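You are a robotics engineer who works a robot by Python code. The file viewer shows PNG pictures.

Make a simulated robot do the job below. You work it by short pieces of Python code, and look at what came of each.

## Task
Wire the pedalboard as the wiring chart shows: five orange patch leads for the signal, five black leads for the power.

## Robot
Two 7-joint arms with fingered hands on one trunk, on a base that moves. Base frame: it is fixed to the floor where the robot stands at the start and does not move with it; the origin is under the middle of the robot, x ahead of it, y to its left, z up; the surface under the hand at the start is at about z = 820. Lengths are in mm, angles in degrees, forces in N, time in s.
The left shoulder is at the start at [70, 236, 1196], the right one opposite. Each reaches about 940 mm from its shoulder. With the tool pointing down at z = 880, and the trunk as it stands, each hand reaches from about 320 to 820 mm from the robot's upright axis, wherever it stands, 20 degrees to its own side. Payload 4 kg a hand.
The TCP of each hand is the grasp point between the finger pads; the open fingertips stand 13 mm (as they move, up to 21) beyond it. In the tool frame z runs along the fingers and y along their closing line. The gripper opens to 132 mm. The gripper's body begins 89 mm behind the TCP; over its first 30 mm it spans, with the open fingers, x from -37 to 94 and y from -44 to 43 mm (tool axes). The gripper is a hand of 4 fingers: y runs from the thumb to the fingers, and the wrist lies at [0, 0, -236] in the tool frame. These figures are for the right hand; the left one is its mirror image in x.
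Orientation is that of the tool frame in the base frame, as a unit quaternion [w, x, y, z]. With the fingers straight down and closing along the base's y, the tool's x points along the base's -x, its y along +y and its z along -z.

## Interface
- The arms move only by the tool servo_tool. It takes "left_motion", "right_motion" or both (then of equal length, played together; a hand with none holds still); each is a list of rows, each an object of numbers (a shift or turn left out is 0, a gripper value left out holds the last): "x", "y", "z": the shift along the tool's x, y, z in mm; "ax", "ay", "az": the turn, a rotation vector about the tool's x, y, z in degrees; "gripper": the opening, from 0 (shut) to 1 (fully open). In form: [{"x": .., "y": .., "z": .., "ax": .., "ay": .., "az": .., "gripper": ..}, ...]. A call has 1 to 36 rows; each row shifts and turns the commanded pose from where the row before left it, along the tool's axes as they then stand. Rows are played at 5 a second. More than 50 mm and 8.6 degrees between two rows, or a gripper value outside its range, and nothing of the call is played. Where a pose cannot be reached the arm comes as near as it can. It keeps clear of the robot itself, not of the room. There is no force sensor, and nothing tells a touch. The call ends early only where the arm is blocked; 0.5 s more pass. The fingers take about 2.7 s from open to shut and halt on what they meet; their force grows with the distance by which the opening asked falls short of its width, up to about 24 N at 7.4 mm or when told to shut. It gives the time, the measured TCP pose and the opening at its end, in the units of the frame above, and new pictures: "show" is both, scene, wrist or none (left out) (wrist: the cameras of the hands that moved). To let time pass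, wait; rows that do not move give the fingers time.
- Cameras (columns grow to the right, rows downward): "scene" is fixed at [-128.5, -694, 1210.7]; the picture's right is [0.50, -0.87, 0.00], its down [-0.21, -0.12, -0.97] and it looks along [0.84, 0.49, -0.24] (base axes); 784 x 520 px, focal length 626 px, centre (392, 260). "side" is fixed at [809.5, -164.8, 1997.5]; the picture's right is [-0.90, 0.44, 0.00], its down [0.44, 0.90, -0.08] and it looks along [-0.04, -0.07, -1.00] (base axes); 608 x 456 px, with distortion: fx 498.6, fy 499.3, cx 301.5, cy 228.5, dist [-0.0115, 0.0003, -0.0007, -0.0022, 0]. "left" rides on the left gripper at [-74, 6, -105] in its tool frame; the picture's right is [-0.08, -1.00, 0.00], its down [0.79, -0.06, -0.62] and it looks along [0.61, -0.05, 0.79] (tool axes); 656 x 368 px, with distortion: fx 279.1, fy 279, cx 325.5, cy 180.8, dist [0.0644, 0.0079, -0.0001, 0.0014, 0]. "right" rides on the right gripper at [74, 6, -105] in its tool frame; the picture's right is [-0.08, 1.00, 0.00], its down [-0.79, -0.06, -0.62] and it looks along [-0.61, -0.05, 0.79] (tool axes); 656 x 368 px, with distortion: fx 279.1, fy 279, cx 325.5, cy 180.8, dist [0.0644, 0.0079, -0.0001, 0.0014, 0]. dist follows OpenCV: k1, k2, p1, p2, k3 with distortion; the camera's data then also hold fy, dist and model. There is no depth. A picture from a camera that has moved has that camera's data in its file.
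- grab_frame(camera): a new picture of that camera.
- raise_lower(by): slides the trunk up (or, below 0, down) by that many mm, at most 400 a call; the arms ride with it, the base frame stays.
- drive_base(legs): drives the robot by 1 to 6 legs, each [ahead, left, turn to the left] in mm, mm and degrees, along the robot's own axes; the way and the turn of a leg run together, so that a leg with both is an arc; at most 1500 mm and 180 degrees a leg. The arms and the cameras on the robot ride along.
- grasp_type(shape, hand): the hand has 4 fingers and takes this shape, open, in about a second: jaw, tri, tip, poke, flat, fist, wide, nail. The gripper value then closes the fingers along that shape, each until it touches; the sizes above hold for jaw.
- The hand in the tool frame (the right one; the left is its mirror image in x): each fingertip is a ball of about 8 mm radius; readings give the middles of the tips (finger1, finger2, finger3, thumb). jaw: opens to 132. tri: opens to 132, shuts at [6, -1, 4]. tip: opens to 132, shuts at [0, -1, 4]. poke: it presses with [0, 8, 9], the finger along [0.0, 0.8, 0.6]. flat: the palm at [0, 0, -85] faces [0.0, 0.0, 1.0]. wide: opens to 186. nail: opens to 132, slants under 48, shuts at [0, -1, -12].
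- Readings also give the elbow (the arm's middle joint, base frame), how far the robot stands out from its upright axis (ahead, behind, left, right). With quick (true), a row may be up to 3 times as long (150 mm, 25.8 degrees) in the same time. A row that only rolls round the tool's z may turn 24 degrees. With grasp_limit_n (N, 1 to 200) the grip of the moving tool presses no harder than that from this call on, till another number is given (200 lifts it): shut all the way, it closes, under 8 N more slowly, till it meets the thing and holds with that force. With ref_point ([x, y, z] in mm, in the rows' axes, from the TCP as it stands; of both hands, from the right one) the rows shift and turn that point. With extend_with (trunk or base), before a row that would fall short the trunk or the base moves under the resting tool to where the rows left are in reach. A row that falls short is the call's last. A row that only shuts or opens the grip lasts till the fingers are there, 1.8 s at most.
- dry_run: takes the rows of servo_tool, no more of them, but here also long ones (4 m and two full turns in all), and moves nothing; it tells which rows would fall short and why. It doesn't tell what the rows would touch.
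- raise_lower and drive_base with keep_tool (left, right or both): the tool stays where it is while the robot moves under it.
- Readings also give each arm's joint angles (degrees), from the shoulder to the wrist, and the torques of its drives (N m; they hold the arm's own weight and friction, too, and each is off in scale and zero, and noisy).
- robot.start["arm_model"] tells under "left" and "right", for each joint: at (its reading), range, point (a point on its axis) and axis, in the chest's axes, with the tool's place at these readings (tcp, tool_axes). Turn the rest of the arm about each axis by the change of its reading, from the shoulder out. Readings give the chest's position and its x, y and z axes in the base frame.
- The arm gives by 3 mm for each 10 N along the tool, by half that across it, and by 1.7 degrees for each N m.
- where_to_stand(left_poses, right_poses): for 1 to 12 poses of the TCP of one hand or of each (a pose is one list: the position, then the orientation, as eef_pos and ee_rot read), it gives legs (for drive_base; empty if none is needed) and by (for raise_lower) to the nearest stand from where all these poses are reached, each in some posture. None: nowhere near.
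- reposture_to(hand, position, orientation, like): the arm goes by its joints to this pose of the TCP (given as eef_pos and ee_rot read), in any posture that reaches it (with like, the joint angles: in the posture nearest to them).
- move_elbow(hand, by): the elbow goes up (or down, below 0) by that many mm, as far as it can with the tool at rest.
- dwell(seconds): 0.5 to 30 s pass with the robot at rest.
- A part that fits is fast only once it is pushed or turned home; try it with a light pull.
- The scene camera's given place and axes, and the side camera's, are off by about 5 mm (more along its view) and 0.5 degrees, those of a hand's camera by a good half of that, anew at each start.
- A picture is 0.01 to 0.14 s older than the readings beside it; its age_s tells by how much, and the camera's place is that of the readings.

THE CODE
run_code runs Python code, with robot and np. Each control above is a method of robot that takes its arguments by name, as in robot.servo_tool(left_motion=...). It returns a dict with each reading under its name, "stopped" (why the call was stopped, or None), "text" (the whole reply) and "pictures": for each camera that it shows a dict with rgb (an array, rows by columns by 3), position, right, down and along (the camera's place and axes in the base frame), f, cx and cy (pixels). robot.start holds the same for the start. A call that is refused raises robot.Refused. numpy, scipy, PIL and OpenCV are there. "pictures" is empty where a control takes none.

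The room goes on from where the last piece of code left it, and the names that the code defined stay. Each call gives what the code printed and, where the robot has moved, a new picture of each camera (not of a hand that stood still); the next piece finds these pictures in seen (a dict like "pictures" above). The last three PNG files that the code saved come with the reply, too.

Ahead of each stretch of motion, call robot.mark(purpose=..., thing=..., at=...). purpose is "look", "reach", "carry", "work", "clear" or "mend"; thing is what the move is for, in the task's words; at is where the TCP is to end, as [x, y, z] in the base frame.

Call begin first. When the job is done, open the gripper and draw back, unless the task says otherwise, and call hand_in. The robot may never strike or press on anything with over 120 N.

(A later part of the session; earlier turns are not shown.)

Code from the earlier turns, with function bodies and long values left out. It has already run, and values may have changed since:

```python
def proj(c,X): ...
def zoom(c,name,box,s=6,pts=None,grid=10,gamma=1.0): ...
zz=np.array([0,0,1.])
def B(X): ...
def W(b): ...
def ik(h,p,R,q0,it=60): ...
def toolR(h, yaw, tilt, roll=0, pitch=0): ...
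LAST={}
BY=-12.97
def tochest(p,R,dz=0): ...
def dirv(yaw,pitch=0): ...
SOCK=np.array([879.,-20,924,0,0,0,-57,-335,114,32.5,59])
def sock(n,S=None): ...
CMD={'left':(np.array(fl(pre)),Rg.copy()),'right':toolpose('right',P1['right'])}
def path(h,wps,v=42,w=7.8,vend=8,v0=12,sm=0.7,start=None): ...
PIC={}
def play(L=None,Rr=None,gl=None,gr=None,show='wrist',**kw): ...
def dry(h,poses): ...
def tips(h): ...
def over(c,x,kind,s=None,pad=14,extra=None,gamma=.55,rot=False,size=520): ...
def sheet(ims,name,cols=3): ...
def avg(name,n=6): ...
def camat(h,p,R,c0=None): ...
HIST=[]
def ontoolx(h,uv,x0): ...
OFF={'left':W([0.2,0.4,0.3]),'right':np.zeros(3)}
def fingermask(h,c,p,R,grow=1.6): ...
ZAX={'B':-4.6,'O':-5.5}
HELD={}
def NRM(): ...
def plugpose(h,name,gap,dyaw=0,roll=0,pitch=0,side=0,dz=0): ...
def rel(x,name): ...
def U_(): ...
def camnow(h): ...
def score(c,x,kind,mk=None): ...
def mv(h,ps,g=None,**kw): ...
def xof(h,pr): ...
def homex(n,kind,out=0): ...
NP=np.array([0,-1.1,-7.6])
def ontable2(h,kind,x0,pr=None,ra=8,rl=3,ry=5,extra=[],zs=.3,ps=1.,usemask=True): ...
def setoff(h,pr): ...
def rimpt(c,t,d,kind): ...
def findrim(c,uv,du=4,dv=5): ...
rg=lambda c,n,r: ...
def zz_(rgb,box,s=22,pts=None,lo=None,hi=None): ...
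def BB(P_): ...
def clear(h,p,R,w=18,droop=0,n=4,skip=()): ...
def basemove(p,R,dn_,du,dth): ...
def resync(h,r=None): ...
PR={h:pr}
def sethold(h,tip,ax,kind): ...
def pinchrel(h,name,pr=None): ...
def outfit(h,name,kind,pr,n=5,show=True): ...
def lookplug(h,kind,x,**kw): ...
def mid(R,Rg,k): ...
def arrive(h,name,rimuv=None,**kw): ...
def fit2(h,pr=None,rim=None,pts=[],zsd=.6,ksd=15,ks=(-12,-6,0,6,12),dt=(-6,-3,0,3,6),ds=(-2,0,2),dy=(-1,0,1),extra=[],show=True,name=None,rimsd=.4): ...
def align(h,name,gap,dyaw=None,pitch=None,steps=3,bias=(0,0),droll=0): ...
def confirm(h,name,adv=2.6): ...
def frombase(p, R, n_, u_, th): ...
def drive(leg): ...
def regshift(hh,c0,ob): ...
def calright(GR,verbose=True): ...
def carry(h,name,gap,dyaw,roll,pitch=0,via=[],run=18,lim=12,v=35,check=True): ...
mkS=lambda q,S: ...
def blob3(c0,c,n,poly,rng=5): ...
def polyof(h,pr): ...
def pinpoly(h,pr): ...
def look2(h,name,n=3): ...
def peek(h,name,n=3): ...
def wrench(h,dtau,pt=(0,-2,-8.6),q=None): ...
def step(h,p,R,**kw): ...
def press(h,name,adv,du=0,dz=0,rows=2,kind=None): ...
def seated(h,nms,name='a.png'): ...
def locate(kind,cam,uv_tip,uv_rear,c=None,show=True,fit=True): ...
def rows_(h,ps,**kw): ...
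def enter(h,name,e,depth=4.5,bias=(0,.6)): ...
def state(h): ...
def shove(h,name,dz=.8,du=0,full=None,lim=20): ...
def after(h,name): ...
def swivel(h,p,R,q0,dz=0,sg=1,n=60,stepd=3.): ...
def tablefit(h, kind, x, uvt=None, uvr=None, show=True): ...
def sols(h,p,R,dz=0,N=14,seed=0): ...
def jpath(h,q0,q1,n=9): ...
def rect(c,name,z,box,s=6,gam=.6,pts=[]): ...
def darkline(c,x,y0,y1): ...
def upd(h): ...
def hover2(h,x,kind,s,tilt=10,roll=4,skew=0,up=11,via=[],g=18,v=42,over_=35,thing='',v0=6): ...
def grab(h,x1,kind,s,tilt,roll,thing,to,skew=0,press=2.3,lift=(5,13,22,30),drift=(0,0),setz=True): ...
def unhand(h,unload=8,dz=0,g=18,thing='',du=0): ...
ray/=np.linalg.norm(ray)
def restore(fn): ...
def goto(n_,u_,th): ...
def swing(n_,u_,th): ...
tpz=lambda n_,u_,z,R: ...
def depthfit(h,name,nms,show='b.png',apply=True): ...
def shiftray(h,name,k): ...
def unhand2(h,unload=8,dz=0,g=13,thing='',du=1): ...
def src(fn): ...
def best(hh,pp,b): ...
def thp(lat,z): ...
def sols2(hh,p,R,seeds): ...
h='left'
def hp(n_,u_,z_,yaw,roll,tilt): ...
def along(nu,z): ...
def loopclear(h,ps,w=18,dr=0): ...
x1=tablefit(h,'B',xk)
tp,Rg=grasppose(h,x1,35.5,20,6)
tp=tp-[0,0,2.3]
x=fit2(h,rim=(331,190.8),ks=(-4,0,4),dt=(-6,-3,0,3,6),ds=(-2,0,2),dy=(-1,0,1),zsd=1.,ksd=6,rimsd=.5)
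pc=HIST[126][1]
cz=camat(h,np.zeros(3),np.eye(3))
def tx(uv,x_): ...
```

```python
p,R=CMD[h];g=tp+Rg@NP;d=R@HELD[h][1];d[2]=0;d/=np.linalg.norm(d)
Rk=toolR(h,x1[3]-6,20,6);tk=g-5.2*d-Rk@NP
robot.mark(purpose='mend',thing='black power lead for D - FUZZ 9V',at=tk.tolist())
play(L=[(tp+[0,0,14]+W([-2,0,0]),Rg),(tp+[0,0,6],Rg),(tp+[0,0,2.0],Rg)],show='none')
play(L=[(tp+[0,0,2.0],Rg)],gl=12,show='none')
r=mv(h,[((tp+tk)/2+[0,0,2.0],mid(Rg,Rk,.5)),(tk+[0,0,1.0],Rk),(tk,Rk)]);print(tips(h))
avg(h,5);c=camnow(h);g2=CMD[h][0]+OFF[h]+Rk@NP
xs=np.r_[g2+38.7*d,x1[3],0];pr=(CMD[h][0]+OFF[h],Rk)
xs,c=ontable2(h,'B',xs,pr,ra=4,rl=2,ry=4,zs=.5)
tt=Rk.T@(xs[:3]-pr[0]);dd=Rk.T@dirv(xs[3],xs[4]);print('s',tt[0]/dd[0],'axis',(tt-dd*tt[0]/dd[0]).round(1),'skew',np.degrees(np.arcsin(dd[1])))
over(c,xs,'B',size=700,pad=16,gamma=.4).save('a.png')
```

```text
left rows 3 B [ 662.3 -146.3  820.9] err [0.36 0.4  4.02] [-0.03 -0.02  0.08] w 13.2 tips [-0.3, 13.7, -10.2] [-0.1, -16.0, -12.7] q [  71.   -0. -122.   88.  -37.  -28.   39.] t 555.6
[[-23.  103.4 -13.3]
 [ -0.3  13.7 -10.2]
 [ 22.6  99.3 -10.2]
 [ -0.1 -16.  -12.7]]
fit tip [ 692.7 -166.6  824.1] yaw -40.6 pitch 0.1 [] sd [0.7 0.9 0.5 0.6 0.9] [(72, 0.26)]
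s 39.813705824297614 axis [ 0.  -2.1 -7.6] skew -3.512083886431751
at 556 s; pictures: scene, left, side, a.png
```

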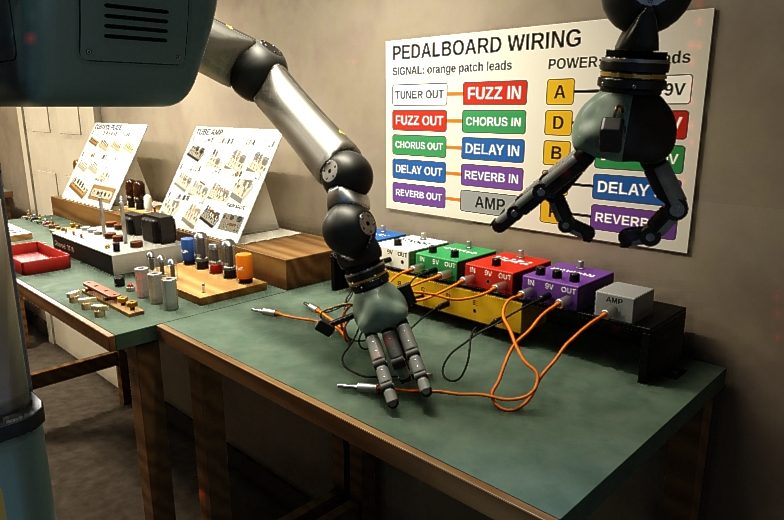

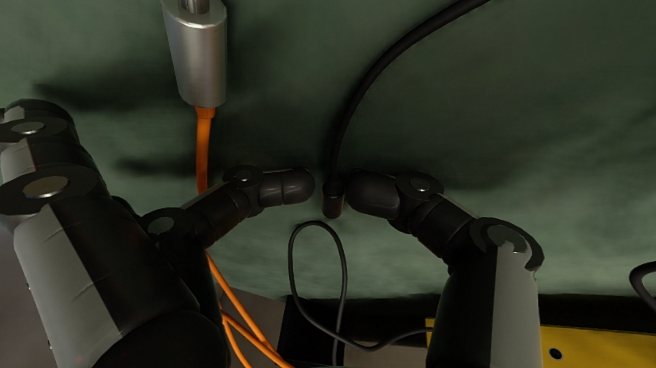

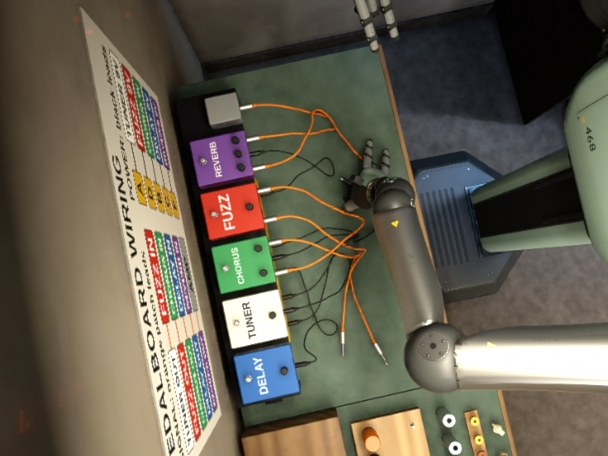

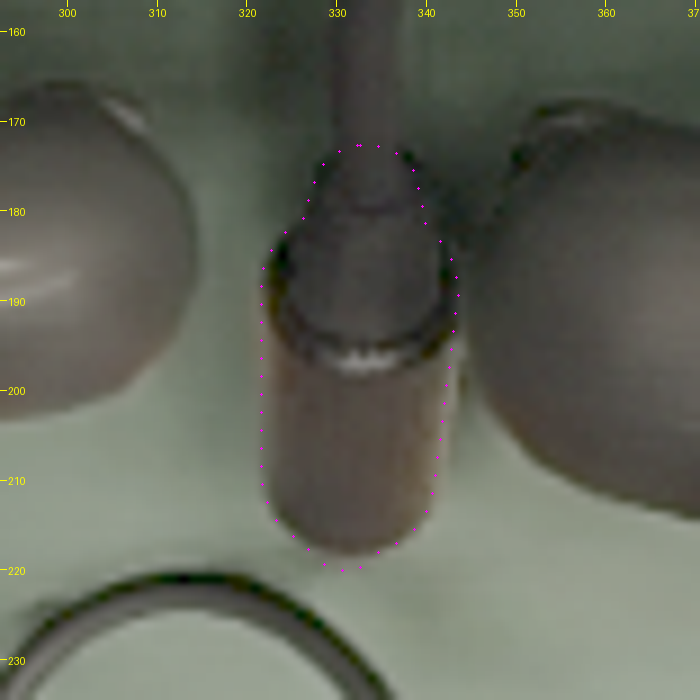

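```python
A1=PIC[h];r=play(L=[(tk,Rk)],gl=0,grasp_limit_n=10);A2=PIC[h];print(tips(h))
robot.mark(purpose='mend',thing='black power lead to FUZZ 9V',at=(tk+25*zz).tolist())
r=mv(h,[(tk+k*zz+W([-.15*k,-.15*k,0]),Rk) for k in(4,10,17,25)]);print(tips(h))
sheet([zoom(a,None,[285,135,375,245],6,gamma=.4) for a in(A1,A2,PIC[h])],'b.png')
avg(h,6);PR[h]=(CMD[h][0]+OFF[h],CMD[h][1]);sethold(h,[37,-4,5],[-2,-7.6],'B')
c=camnow(h);x=xof(h,PR[h]);uv=proj(c,rimpt(c,x[:3],dirv(x[3],x[4]),'B'))[0];rim,st=findrim(c,uv);print(uv,rim,st)
x=fit2(h,rim=rim,ks=(-4,0,4),dt=(-6,-3,0,3,6),ds=(-2,0,2),dy=(-1,0,1),zsd=.6,ksd=8,rimsd=.5)
```

```text
left rows 1 B [ 662.6 -145.2  818.3] err [0.68 1.53 1.42] [-0.09  0.12  0.05] w 1.8 tips [0.0, 8.0, -10.7] [0.1, -10.4, -13.6] q [  71.   -0. -123.   87.  -36.  -27.   39.] t 557.1
[[-22.7  95.5  -6.3]
 [  0.    8.  -10.7]
 [ 23.8  91.6  -2.3]
 [  0.1 -10.4 -13.6]]
left rows 4 B [ 657.4 -148.2  843.2] err [-0.79  2.23  1.32] [-0.02  0.12  0.05] w 0.8 tips [0.2, 6.5, -10.0] [-0.1, -12.8, -13.2] q [  72.    0. -120.   91.  -40.  -28.   42.] t 558.3
[[-22.9  82.3   0.6]
 [  0.2   6.5 -10. ]
 [ 23.1  86.1   0.1]
 [ -0.1 -12.8 -13.2]]
[331.5682774 197.3312814] [329.        200.5789107] 9.558775340255607
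fit tip [ 685.8 -174.5  856.4] yaw -48.5 pitch 10.2 [] sd [0.5 0.8 0.4 0.8 0.6] [(57, 0.16)]
 in hand: tip [40.3  1.5 -0.4] s 41.2 axis [-2.4 -7.7] tilt 10.3 skew 5.3 priors [-0.2  0.2  0.7  0.1]
at 558 s; pictures: scene, left, side, b.png, a.png
```

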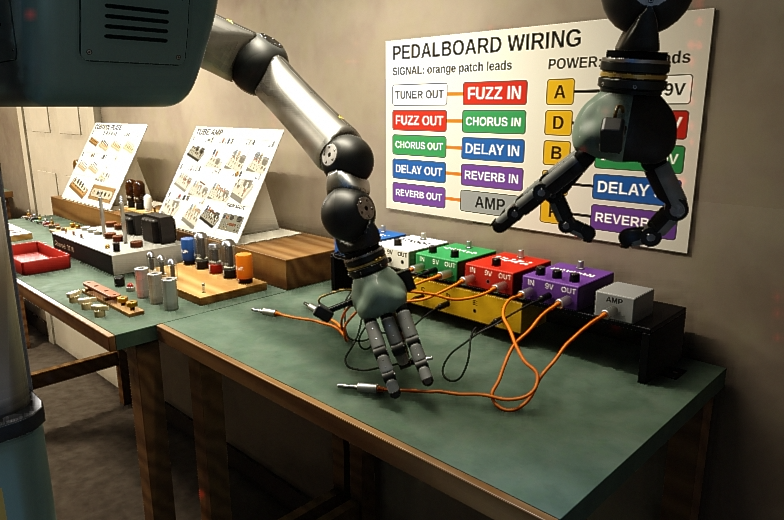

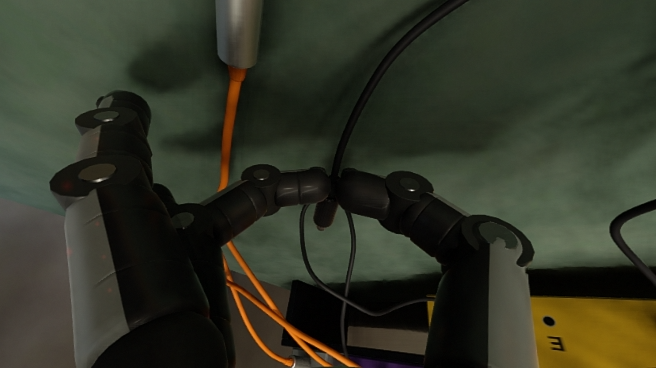

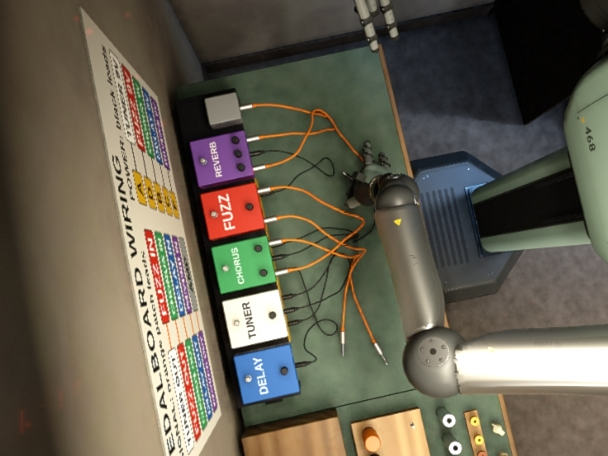

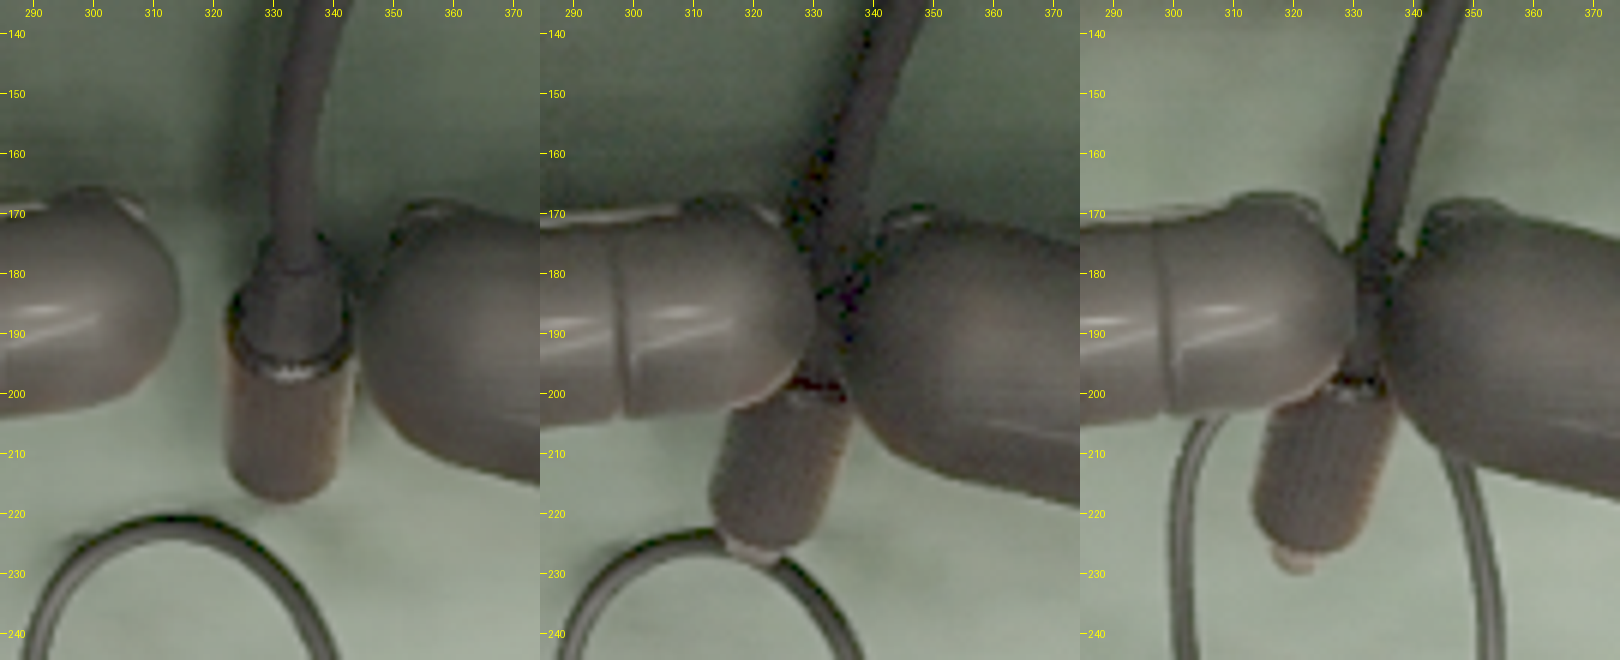

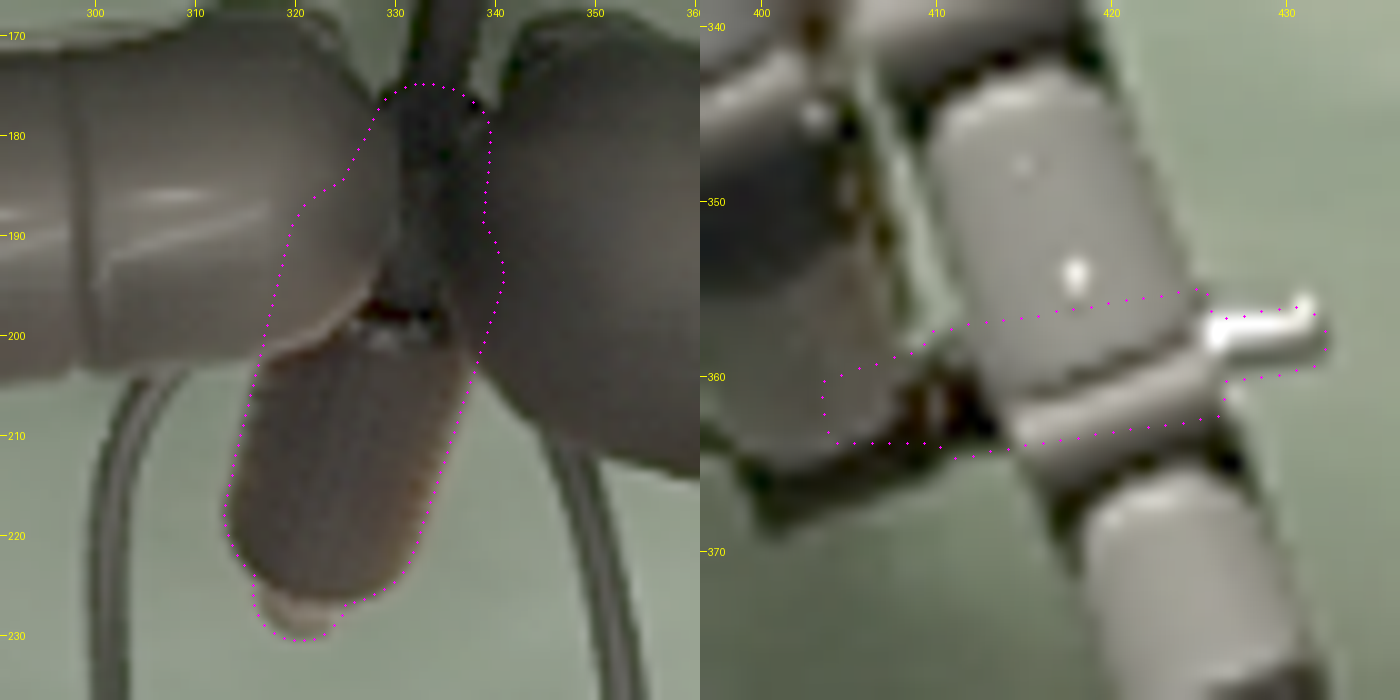

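```python
name='FUZZ_9V';OFF[h]=W([0,2,0])+np.array([0,0,1.])
tp,Rg=plugpose(h,name,14,-5,2,-2,dz=9);p,R=CMD[h]
ps=path(h,[(W(np.array([655,-168,905.])),R),(W(np.array([690,-165,975.])),mid(R,Rg,.35)),(W(np.array([790,-138,975.])),mid(R,Rg,.9)),(tp+W([-6,0,16]),Rg),(tp,Rg)],v=28,vend=3.5,v0=8)
print(loopclear(h,ps,0,2));print(clear(h,tp+OFF[h],Rg,0,2))
r=dry(h,ps)
if 'every row' in r['text']:
    robot.mark(purpose='mend',thing='black power lead to FUZZ 9V',at=tp.tolist())
    play(L=ps[:-4],show='none');r=mv(h,ps[-4:],grasp_limit_n=3.5);print(tips(h))
    pr,x=arrive(h,name)
```

```text
[(33, 'thumb'), (32, 'thumb'), (31, 'thumb'), (36, 'thumb'), (47, 'thumb'), (56, 'thumb'), (51, 'thumb'), (50, 'thumb'), (56, 'thumb'), (57, 'thumb'), (42, 'finger'), (30, 'finger'), (21, 'finger'), (16, 'finger')]
[(('REVERB_IN', 'idleF'), -5.9), (('FUZZ_IN', 'thumb'), 14.7), (('FUZZ_OUT', 'finger'), 17.1), (('pedals', 'idleF'), 21.8)]
dry 14 every row is in reach
left fingertips at the last pose, as now bent (base frame): [[738.0, -388.0, 922.0], [776.0, -319.0, 934.0], [782.0, -401.0, 930.0], [780.0, -300.0, 936.0]]
left rows 4 B [ 829.  -130.9  924. ] err [-0.28 -0.01  0.28] [-0.1  -0.15  0.06] w 0.7 tips [-0.5, 7.0, -10.6] [-0.2, -11.4, -12.5] q [  79.  -11. -106.   53.  -67.   -8.   67.] t 562.0
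[[-23.1  89.7  -1.9]
 [ -0.5   7.  -10.6]
 [ 22.9  90.3  -2.4]
 [ -0.2 -11.4 -12.5]]
 no sockets seen
 rim [327.8 200.6] [324.  199.2] 17
 gap,side,up [14. -0.  9.] yaw -5.0 pitch -2.0
at 562 s; pictures: scene, left, side, a.png
```

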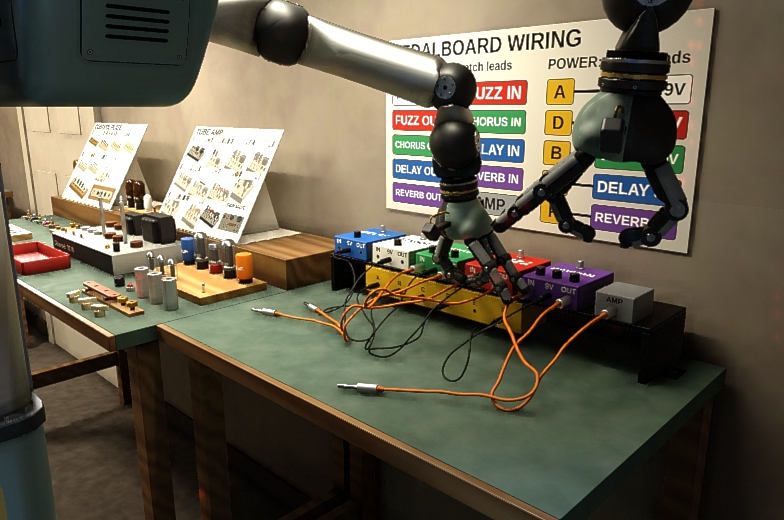

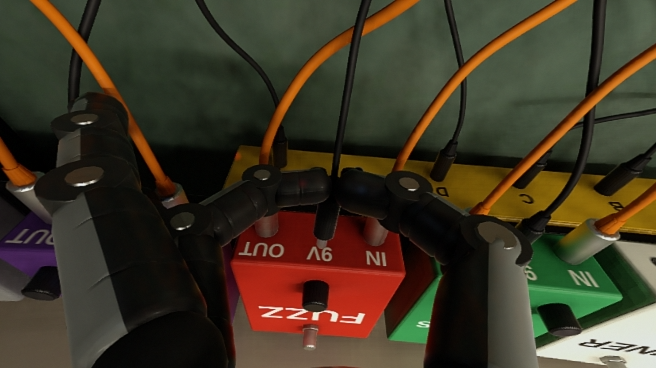

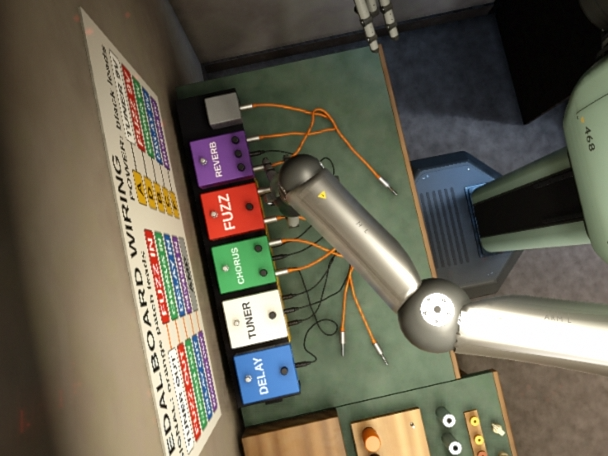

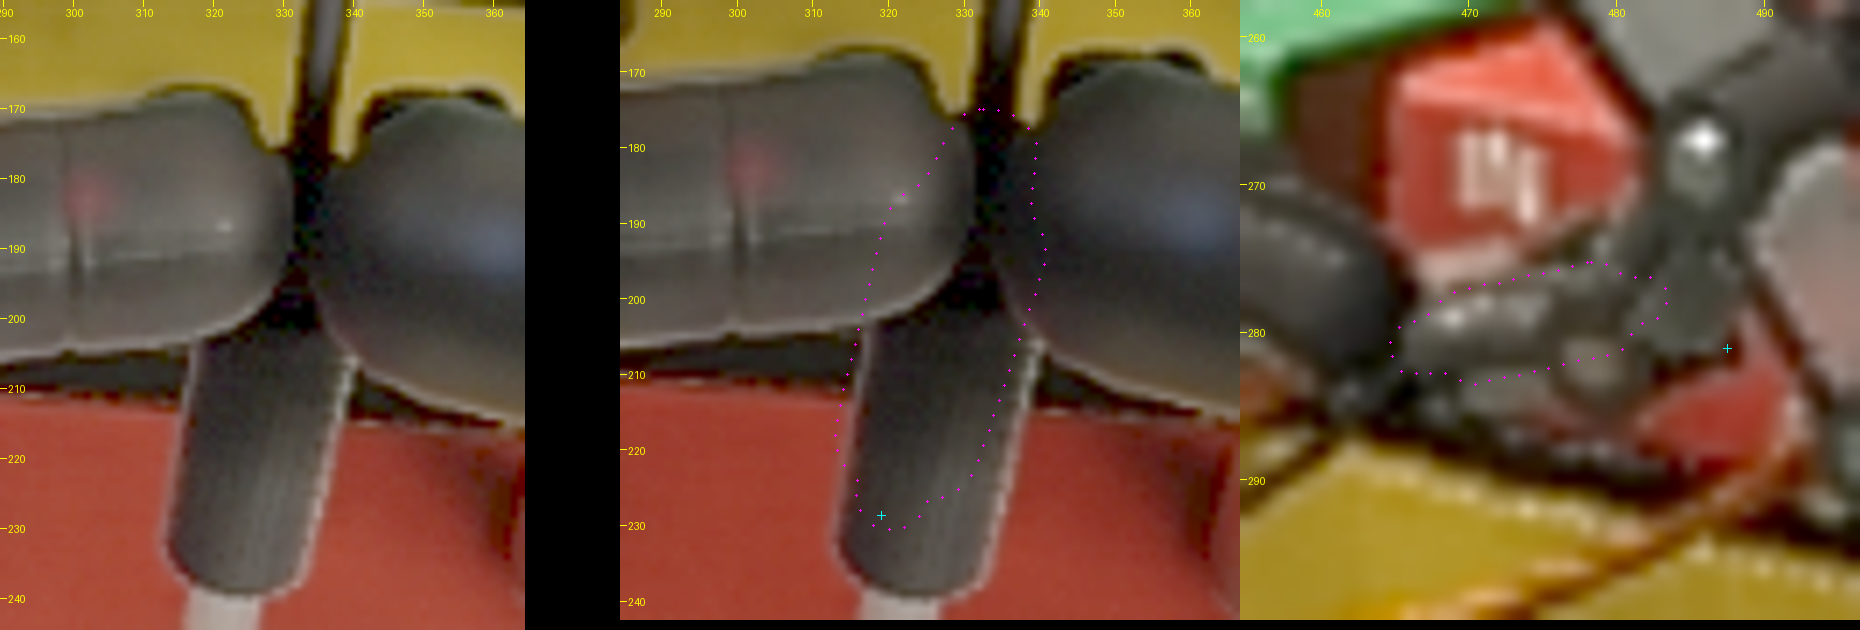

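```python
kd=lambda n:'B' if len(n)==1 or n.endswith('9V') else 'O'
def regseated(h,nms,show='b.png',r0=3):
    p,R=CMD[h][0]+OFF[h],CMD[h][1];mk=fingermask(h,camat(h,p,R),p,R)
    v=sock(name)-camat(h,p,R)['position'];v/=np.linalg.norm(v);a=U_();b=np.cross(v,a)
    f=lambda d:sum(score(camat(h,p+d[0]*a+d[1]*b+d[2]*v,R),homex(n,kd(n)),kd(n)+'b',mk) for n in nms)
    d=np.zeros(3)
    for st,rr,kk in((1.,r0,[0]),(1.,1,[-3,-1.5,0,1.5,3]),(.35,.7,[-.75,0,.75])):
        G=[d+np.array([i,j,k]) for i in np.arange(-rr,rr+.01,st) for j in np.arange(-rr,rr+.01,st) for k in kk];d=G[int(np.argmax([f(g) for g in G]))]
    pr=(p+d[0]*a+d[1]*b+d[2]*v,R);c=camat(h,*pr);print(' shift',d.round(2),B(pr[0]-p).round(2))
    sheet([over(c,homex(n,kd(n)),kd(n)+'b',size=400,pad=8,gamma=.5) for n in nms],show,4);return pr
avg(h,6);pr=regseated(h,['FUZZ_IN','FUZZ_OUT','CHORUS_IN','D','F','B','REVERB_IN','REVERB_OUT']);PR[h]=pr;setoff(h,pr)
sethold(h,[40.5,1,-13],[-2.4,-7.6],'B')
x=fit2(h,rim=(329.5,202.5),ks=(-3,0,3),dt=(-6,-3,0,3,6),ds=(-2,0,2),dy=(-1,0,1),zsd=.5,ksd=8,rimsd=1.5,name=name)
zoom(camnow(h),'c.png',[0,60,400,330],4,gamma=.45,grid=20)
```

```text
shift [-0.65 -1.65  0.  ] [-0.93 -0.64 -1.37]
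fit tip [ 867.1 -130.   941.6] yaw -3.3 pitch 15.4 [] sd [0.9 0.2 0.7 0.4 1.2] [(95, 0.21)]
 in hand: tip [ 41.    0.8 -12.6] s 41.4 axis [-1.6 -7.4] tilt -7.1 skew 3.4 priors [0.3 0.2 0.4 0.1]
 gap,side,up [15.99  0.37 19.76] yaw -2.6 pitch 15.4
at 562 s; pictures: b.png, a.png, c.png
```

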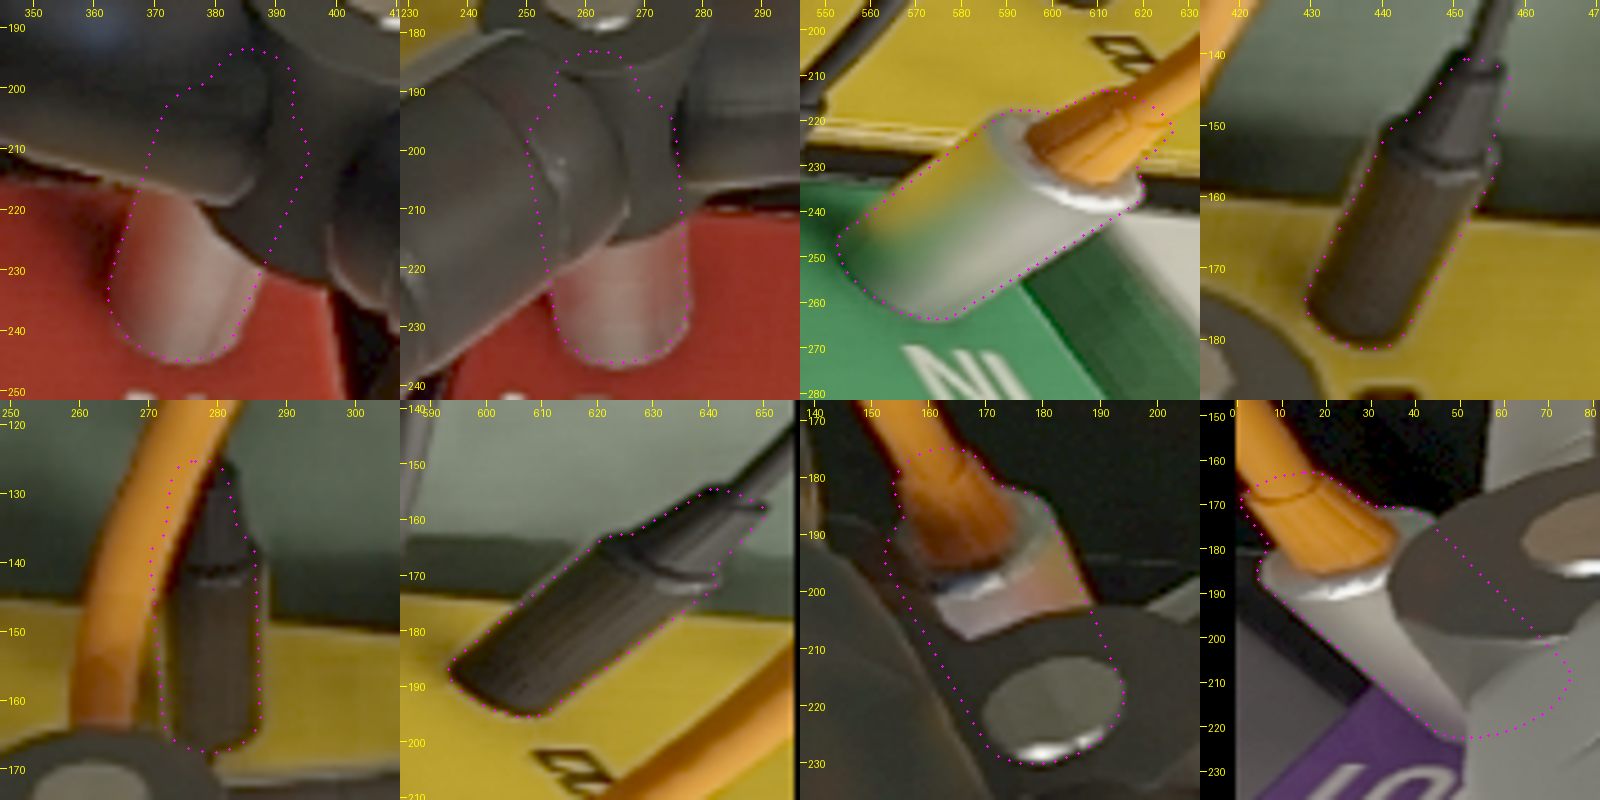

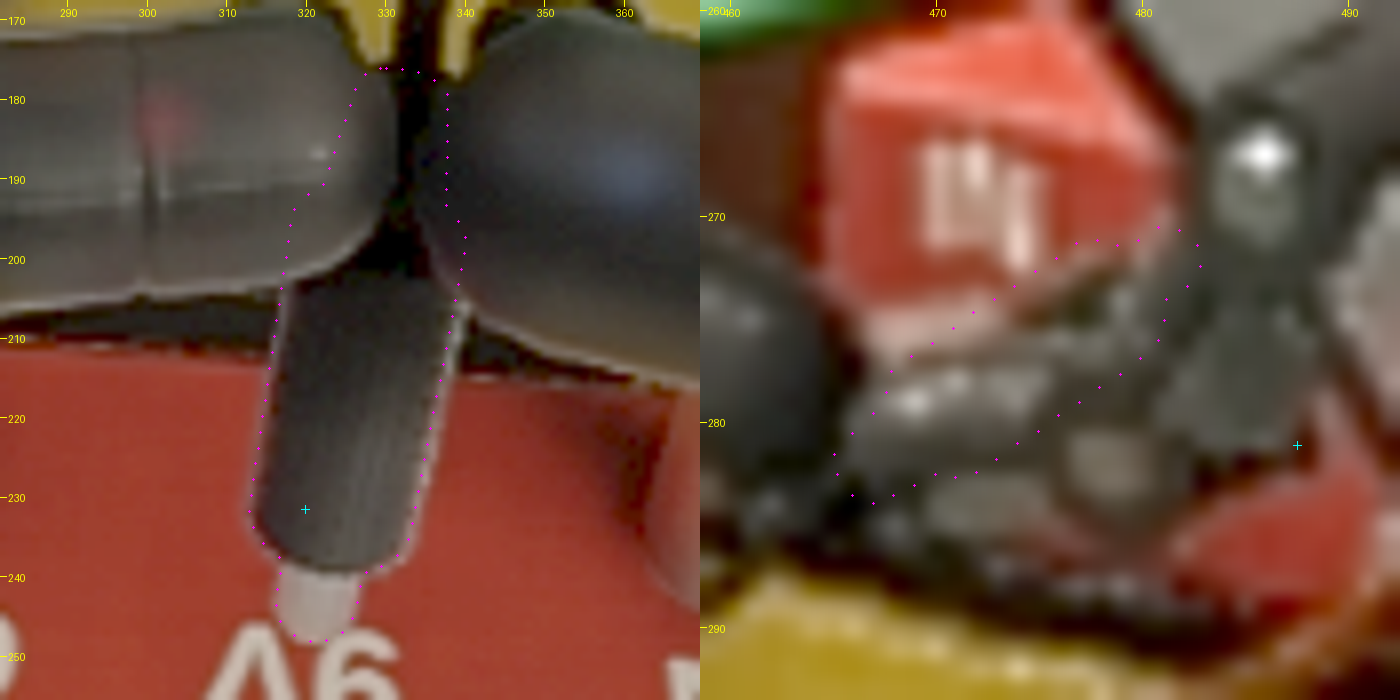

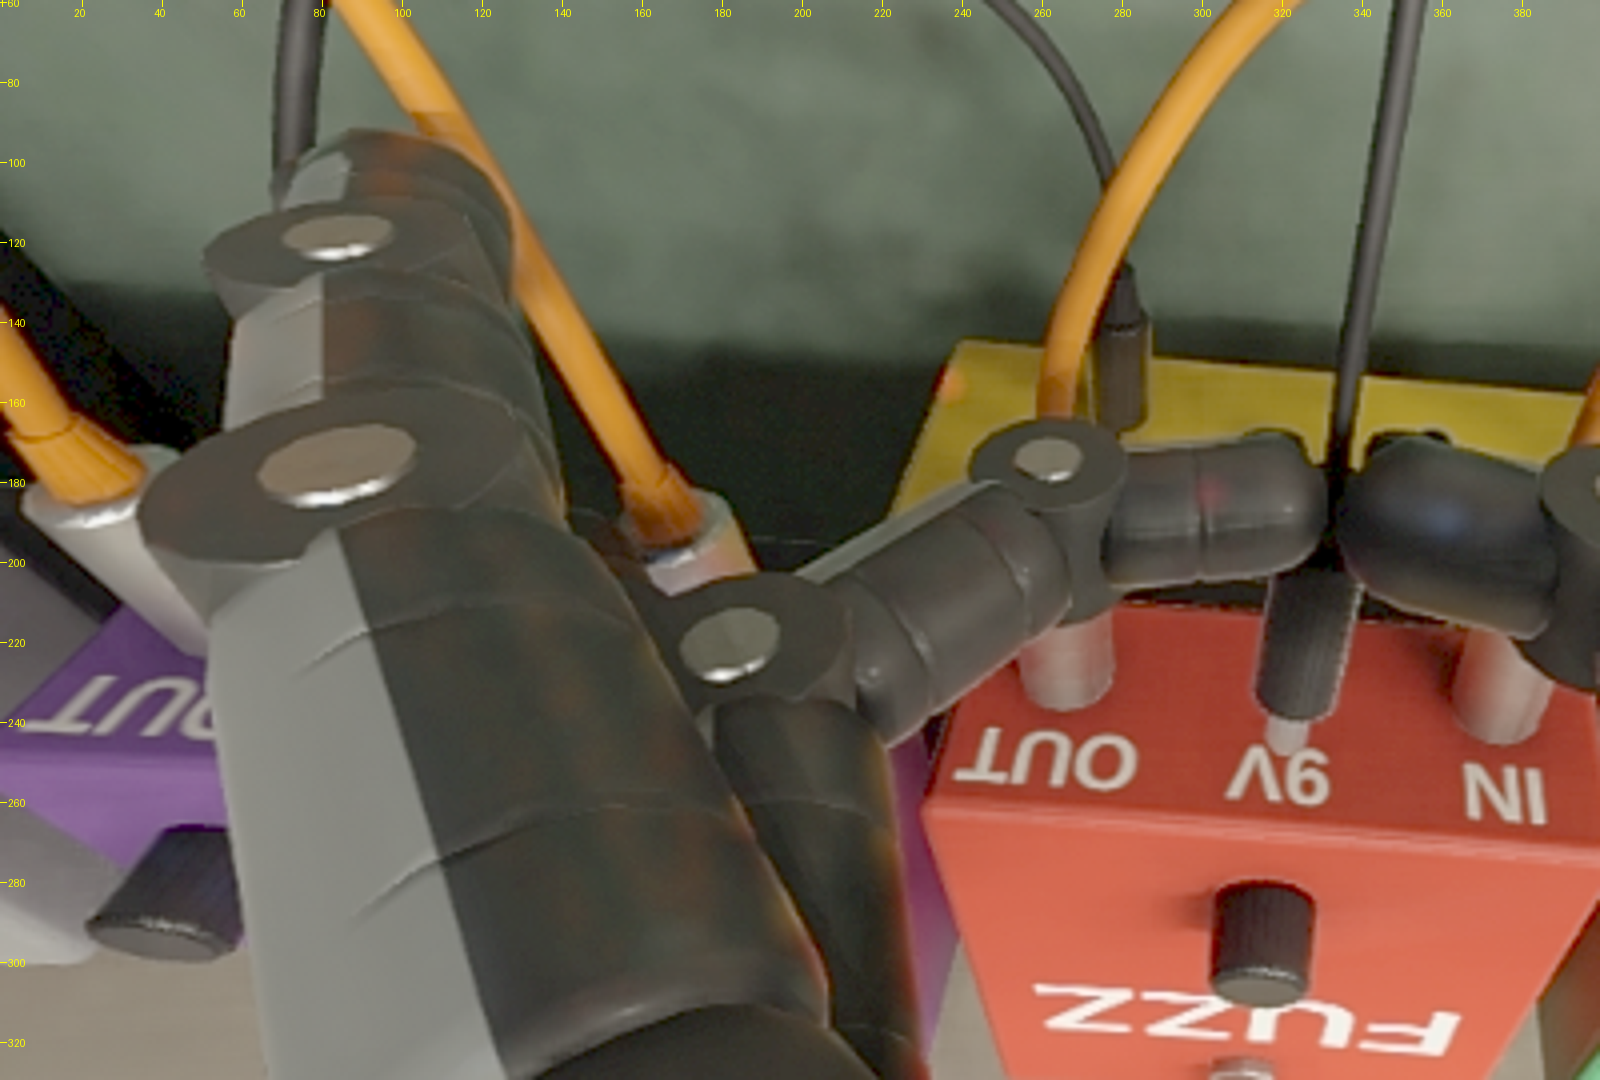

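```python
ps,cl=align(h,name,5,-2,-3,5,(0,.3),droll=1)
print(clear(h,ps[-1][0]+OFF[h],ps[-1][1],0,1,n=6));r=dry(h,ps)
robot.mark(purpose='mend',thing='black power lead into FUZZ 9V',at=ps[-1][0].tolist())
Tq=np.array(LAST[h+'_joint torques'])
r=mv(h,ps);print(tips(h),wrench(h,np.array(LAST[h+'_joint torques'])-Tq))
avg(h,6);pr=regseated(h,['FUZZ_IN','FUZZ_OUT','CHORUS_IN','D','F','C','CHORUS_OUT','REVERB_IN']);PR[h]=pr;setoff(h,pr)
x=fit2(h,rim=(329.5,202.5),ks=(-3,0,3),dt=(-4,-2,0,2,4),ds=(-1,0,1),dy=(-1,0,1),zsd=.5,ksd=8,rimsd=1.5,name=name)
c=camnow(h);u=np.round(proj(c,sock(name))[0]).astype(int);zz_(PIC[h]['rgb'],[u[0]-18,u[1]-26,u[0]+18,u[1]+12],s=20,pts=rg(c,name,3.35)).save('c.png')
```

```text
clearance at home [(('REVERB_IN', 'idleF'), -8.3), (('pedals', 'idleF'), -6.9), (('FUZZ_IN', 'thumb'), -4.1), (('knobs', 'idleF'), -1.3)]
[(('REVERB_IN', 'idleF'), -10.0), (('FUZZ_IN', 'thumb'), 0.8), (('FUZZ_OUT', 'finger'), 3.2), (('pedals', 'idleF'), 6.7), (('knobs', 'idleF'), 12.4), (('REVERB_9V', 'idleF'), 12.7)]
dry 5 left hand would fall short: row 4 (row 4: joint 2, 3 at its end (1 is at the shoulder); short by 5.0 mm and 5.0 degrees; the last pose is in reach with the trunk moved by -100.0 mm; with extend_with the robot looks for a place from which the rows are in reach)
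left fingertips at the last pose, as now bent (base frame): [[745.0, -398.0, 928.0], [786.0, -322.0, 928.0], [789.0, -409.0, 920.0], [790.0, -305.0, 930.0]]
clock: 563.6
left_eef_pos: [782.7, -313.1, 921.3]
left_ee_rot: [0.024, 0.993, -0.108, -0.049]
left_gripper_width: 0.6
left_shape: nail
left_fingertips: [[-23.2, 89.2, -2.1], [-0.5, 7.0, -10.6], [22.7, 95.3, -5.6], [-0.2, -11.4, -12.5]]
left_joint angles: [88.9, -22.2, -143.4, 44.0, -43.1, 39.6, 85.4]
left_joint torques: [21.88, 0.32, 4.31, -2.61, -0.69, -0.36, -0.11]
left_elbow: [648.9, -75.2, 1363.6]
left hand out of reach, approached as far as the arm can: row 4 (row 4: joint 2, 3 at its end (1 is at the shoulder); short by 4.0 mm and 5.0 degrees)
right_eef_pos: [501.2, -577.0, 1073.0]
right_ee_rot: [0.034, -0.074, 0.996, 0.042]
right_gripper_width: 20.0
right_shape: nail
right_fingertips: [[23.3, 103.3, -12.1], [0.3, 18.5, -10.9], [-23.2, 102.1, -12.2], [-0.1, -20.0, -11.8]]
right_joint angles: [105.5, 90.1, -106.7, 122.1, -84.1, 3.0, 8.6]
right_joint torques: [11.38, -3.45, 7.47, 0.71, 0.1, 0.14, 0.09]
right_elbow: [196.3, -649.6, 1395.7]
left joints allow a turn about the tool's z of: [260.0, -100.0]
trunk travel left (down, up): [-877.0, 63.0]
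robot x, y, heading: [257.2, -58.5, -15.1]
stands out: [644.0, 288.0, 307.0, 656.0]
chest position: [255.9, -65.3, 1395.4]
chest axes: [[0.9658, -0.2593, -0.0031], [0.2593, 0.9658, 0.003], [0.0022, -0.0037, 1.0]]
left rows 5 B [ 831.7 -129.8  920.3] err [-4.7   2.08  2.93] [-0.7  -4.97  0.27] w 0.6 tips [-0.5, 7.0, -10.6] [-0.2, -11.4, -12.5] q [  89.  -22. -143.   44.  -43.   40.   85.] t 563.6
[[-23.2  89.2  -2.1]
 [ -0.5   7.  -10.6]
 [ 22.7  95.3  -5.6]
 [ -0.2 -11.4 -12.5]] (array([0.6, 5.5, 7. ]), array([-3.79, -0.2 , -2.89, -2.28,  0.22,  0.43, -0.01]))
 shift [ 2.65  4.   -2.25] [1.49 2.57 4.35]
fit tip [ 879.5 -127.1  927.7] yaw -2.0 pitch -1.6 [] sd [0.6 0.2 0.9 0.5 1.2] [(95, 0.17)]
 in hand: tip [ 40.7   0.1 -13.8] s 41.2 axis [-1.9 -7.6] tilt -8.6 skew 2.7 priors [-0.  -0.   0.3  0.1]
 gap,side,up [3.69 3.41 5.84] yaw -1.2 pitch -1.6
at 564 s; pictures: scene, left, side, b.png, a.png, c.png
```

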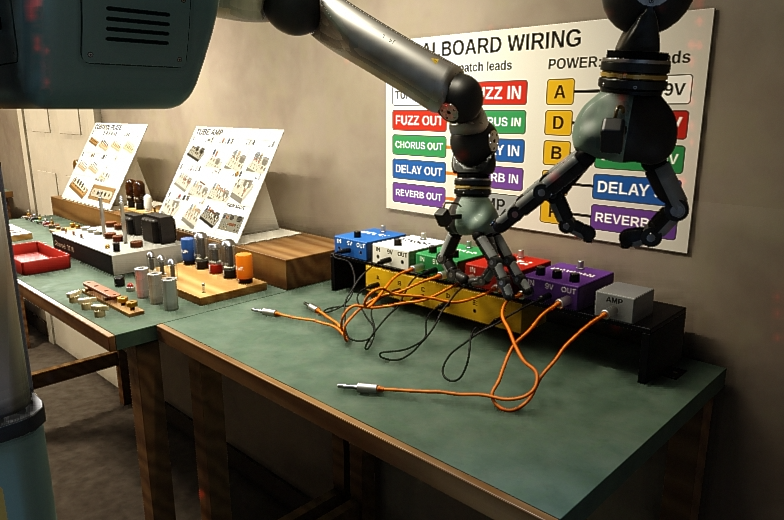

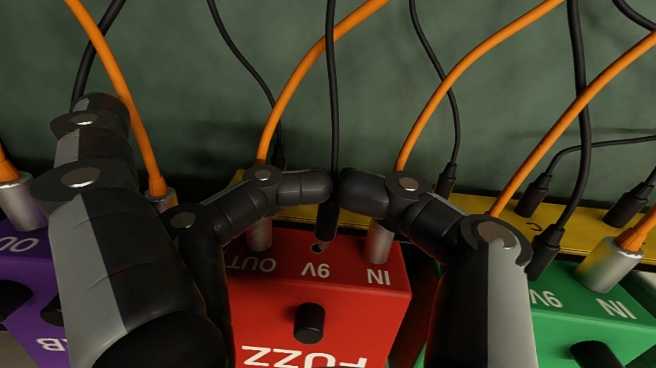

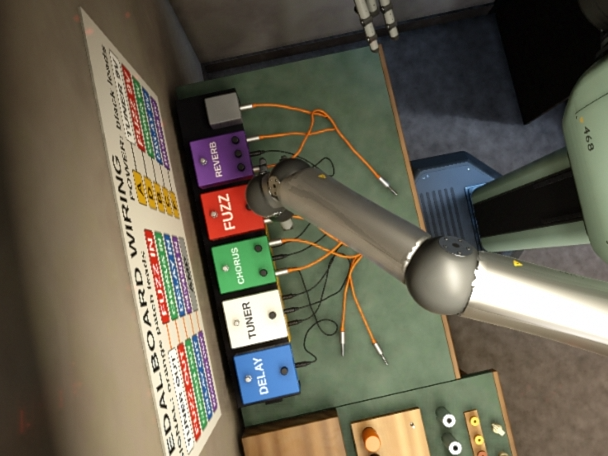

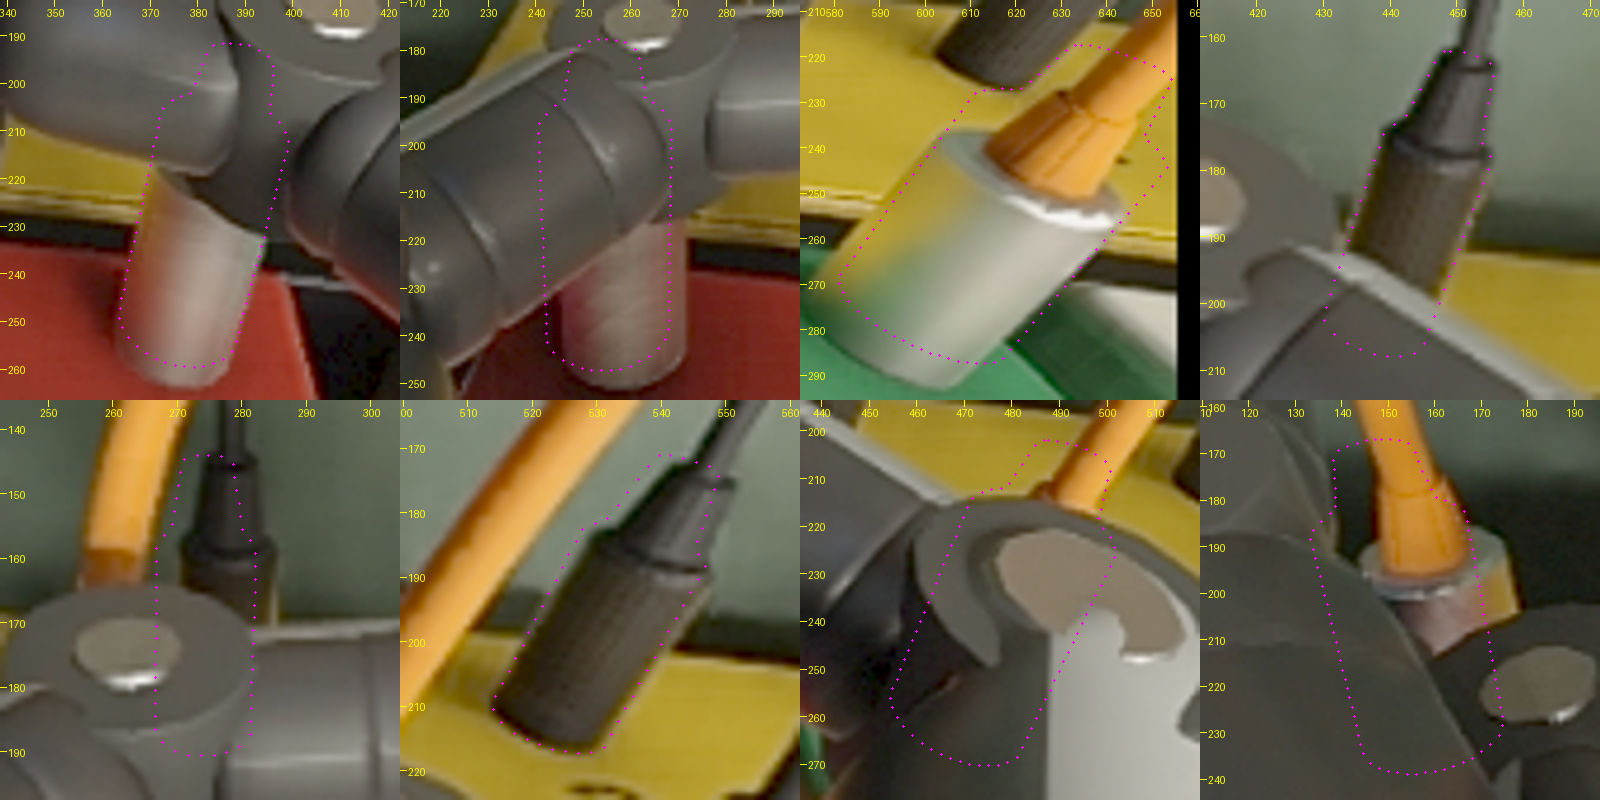

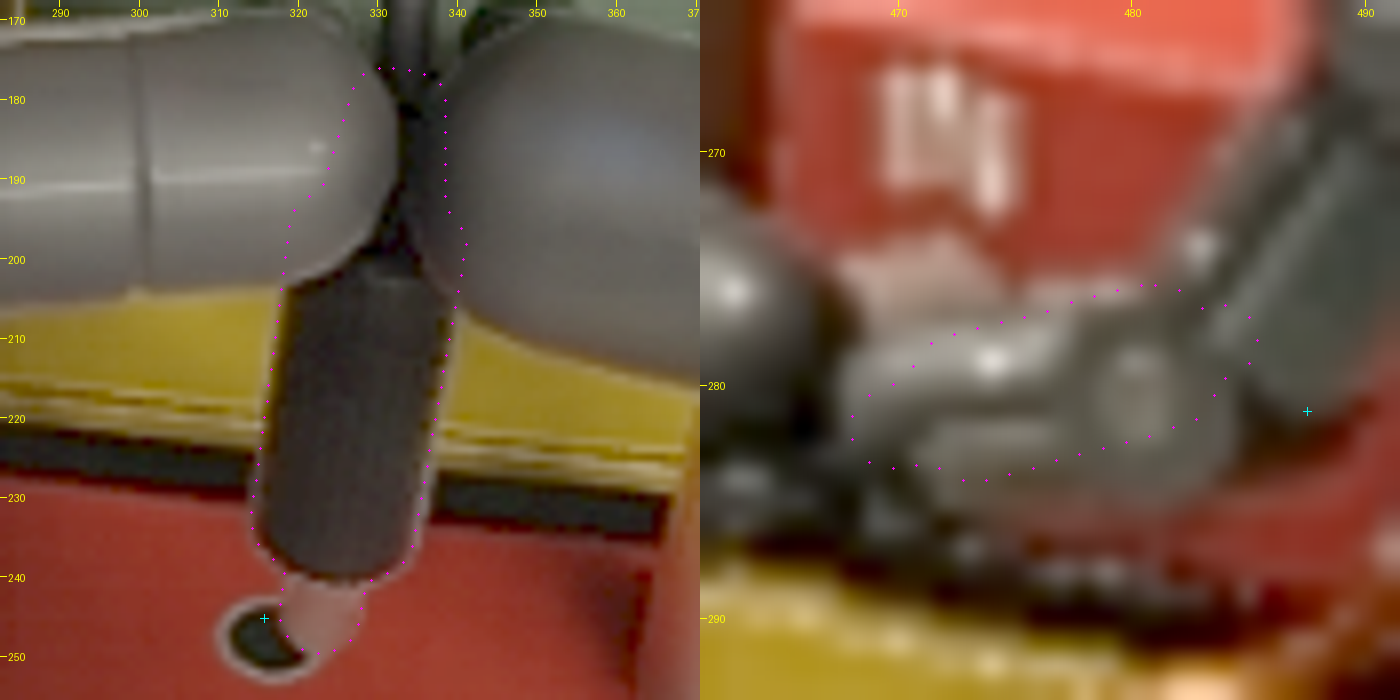

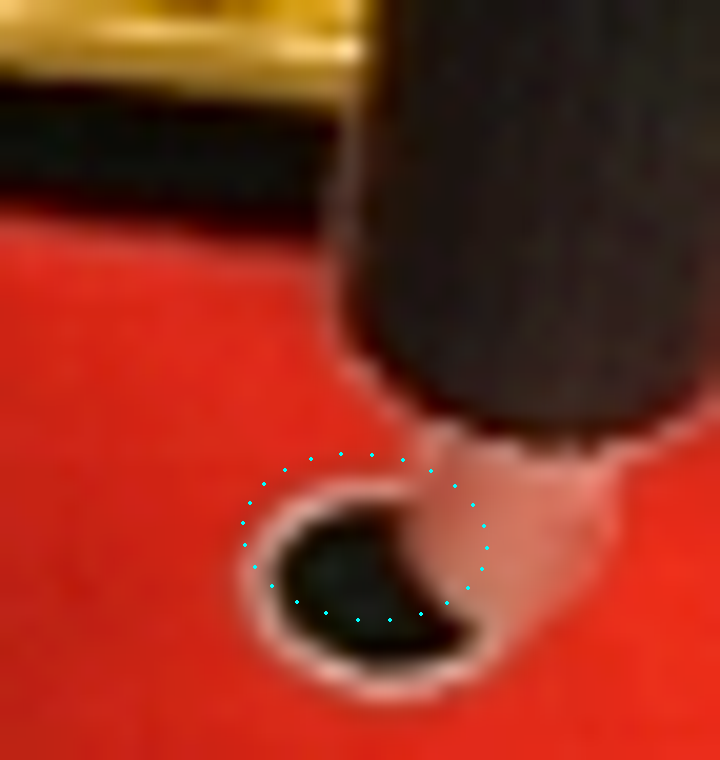

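```python
want=ps[-1];resync(h);OFF[h]=np.zeros(3)
avg(h,6);pr=regseated(h,['FUZZ_IN','FUZZ_OUT','CHORUS_IN','D','F','C','REVERB_IN']);PR[h]=pr;setoff(h,pr)
x=xof(h,pr);print(rel(x,name).round(2),x[3]-BY-SOCK[3],x[4],pinchrel(h,name).round(1))
def sols3(hh,p,R,seeds,dz):
    pc,Rc=tochest(p,R,dz);out=[]
    for s in seeds:
        q,e,a,mg=ik(hh,pc,Rc,s,90)
        if e<2 and a<1 and not any(np.abs(q-o[0]).max()<15 for o in out): out.append((q,mg))
    return [(q.round().astype(int).tolist(),round(m)) for q,m in out]
pp=(want[0]+12*NRM(),want[1]);SS=[LAST['left_joint angles'],[79,-11,-106,53,-67,-8,67]]
for dz in(0,-60,-100,-140): print(dz,sols3(h,*pp,SS,dz))
for th in(-6,-10,-14): print(th,sols3(h,*frombase(*pp,263.7,.8,th),SS,0))
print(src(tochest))
```

```text
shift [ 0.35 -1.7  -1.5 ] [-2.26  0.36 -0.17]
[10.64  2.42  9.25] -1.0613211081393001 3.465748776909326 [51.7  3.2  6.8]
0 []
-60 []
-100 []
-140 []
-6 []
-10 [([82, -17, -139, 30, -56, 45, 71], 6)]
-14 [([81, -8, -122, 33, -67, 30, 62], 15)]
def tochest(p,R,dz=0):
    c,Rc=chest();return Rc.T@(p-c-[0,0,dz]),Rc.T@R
at 564 s; pictures: b.png
```

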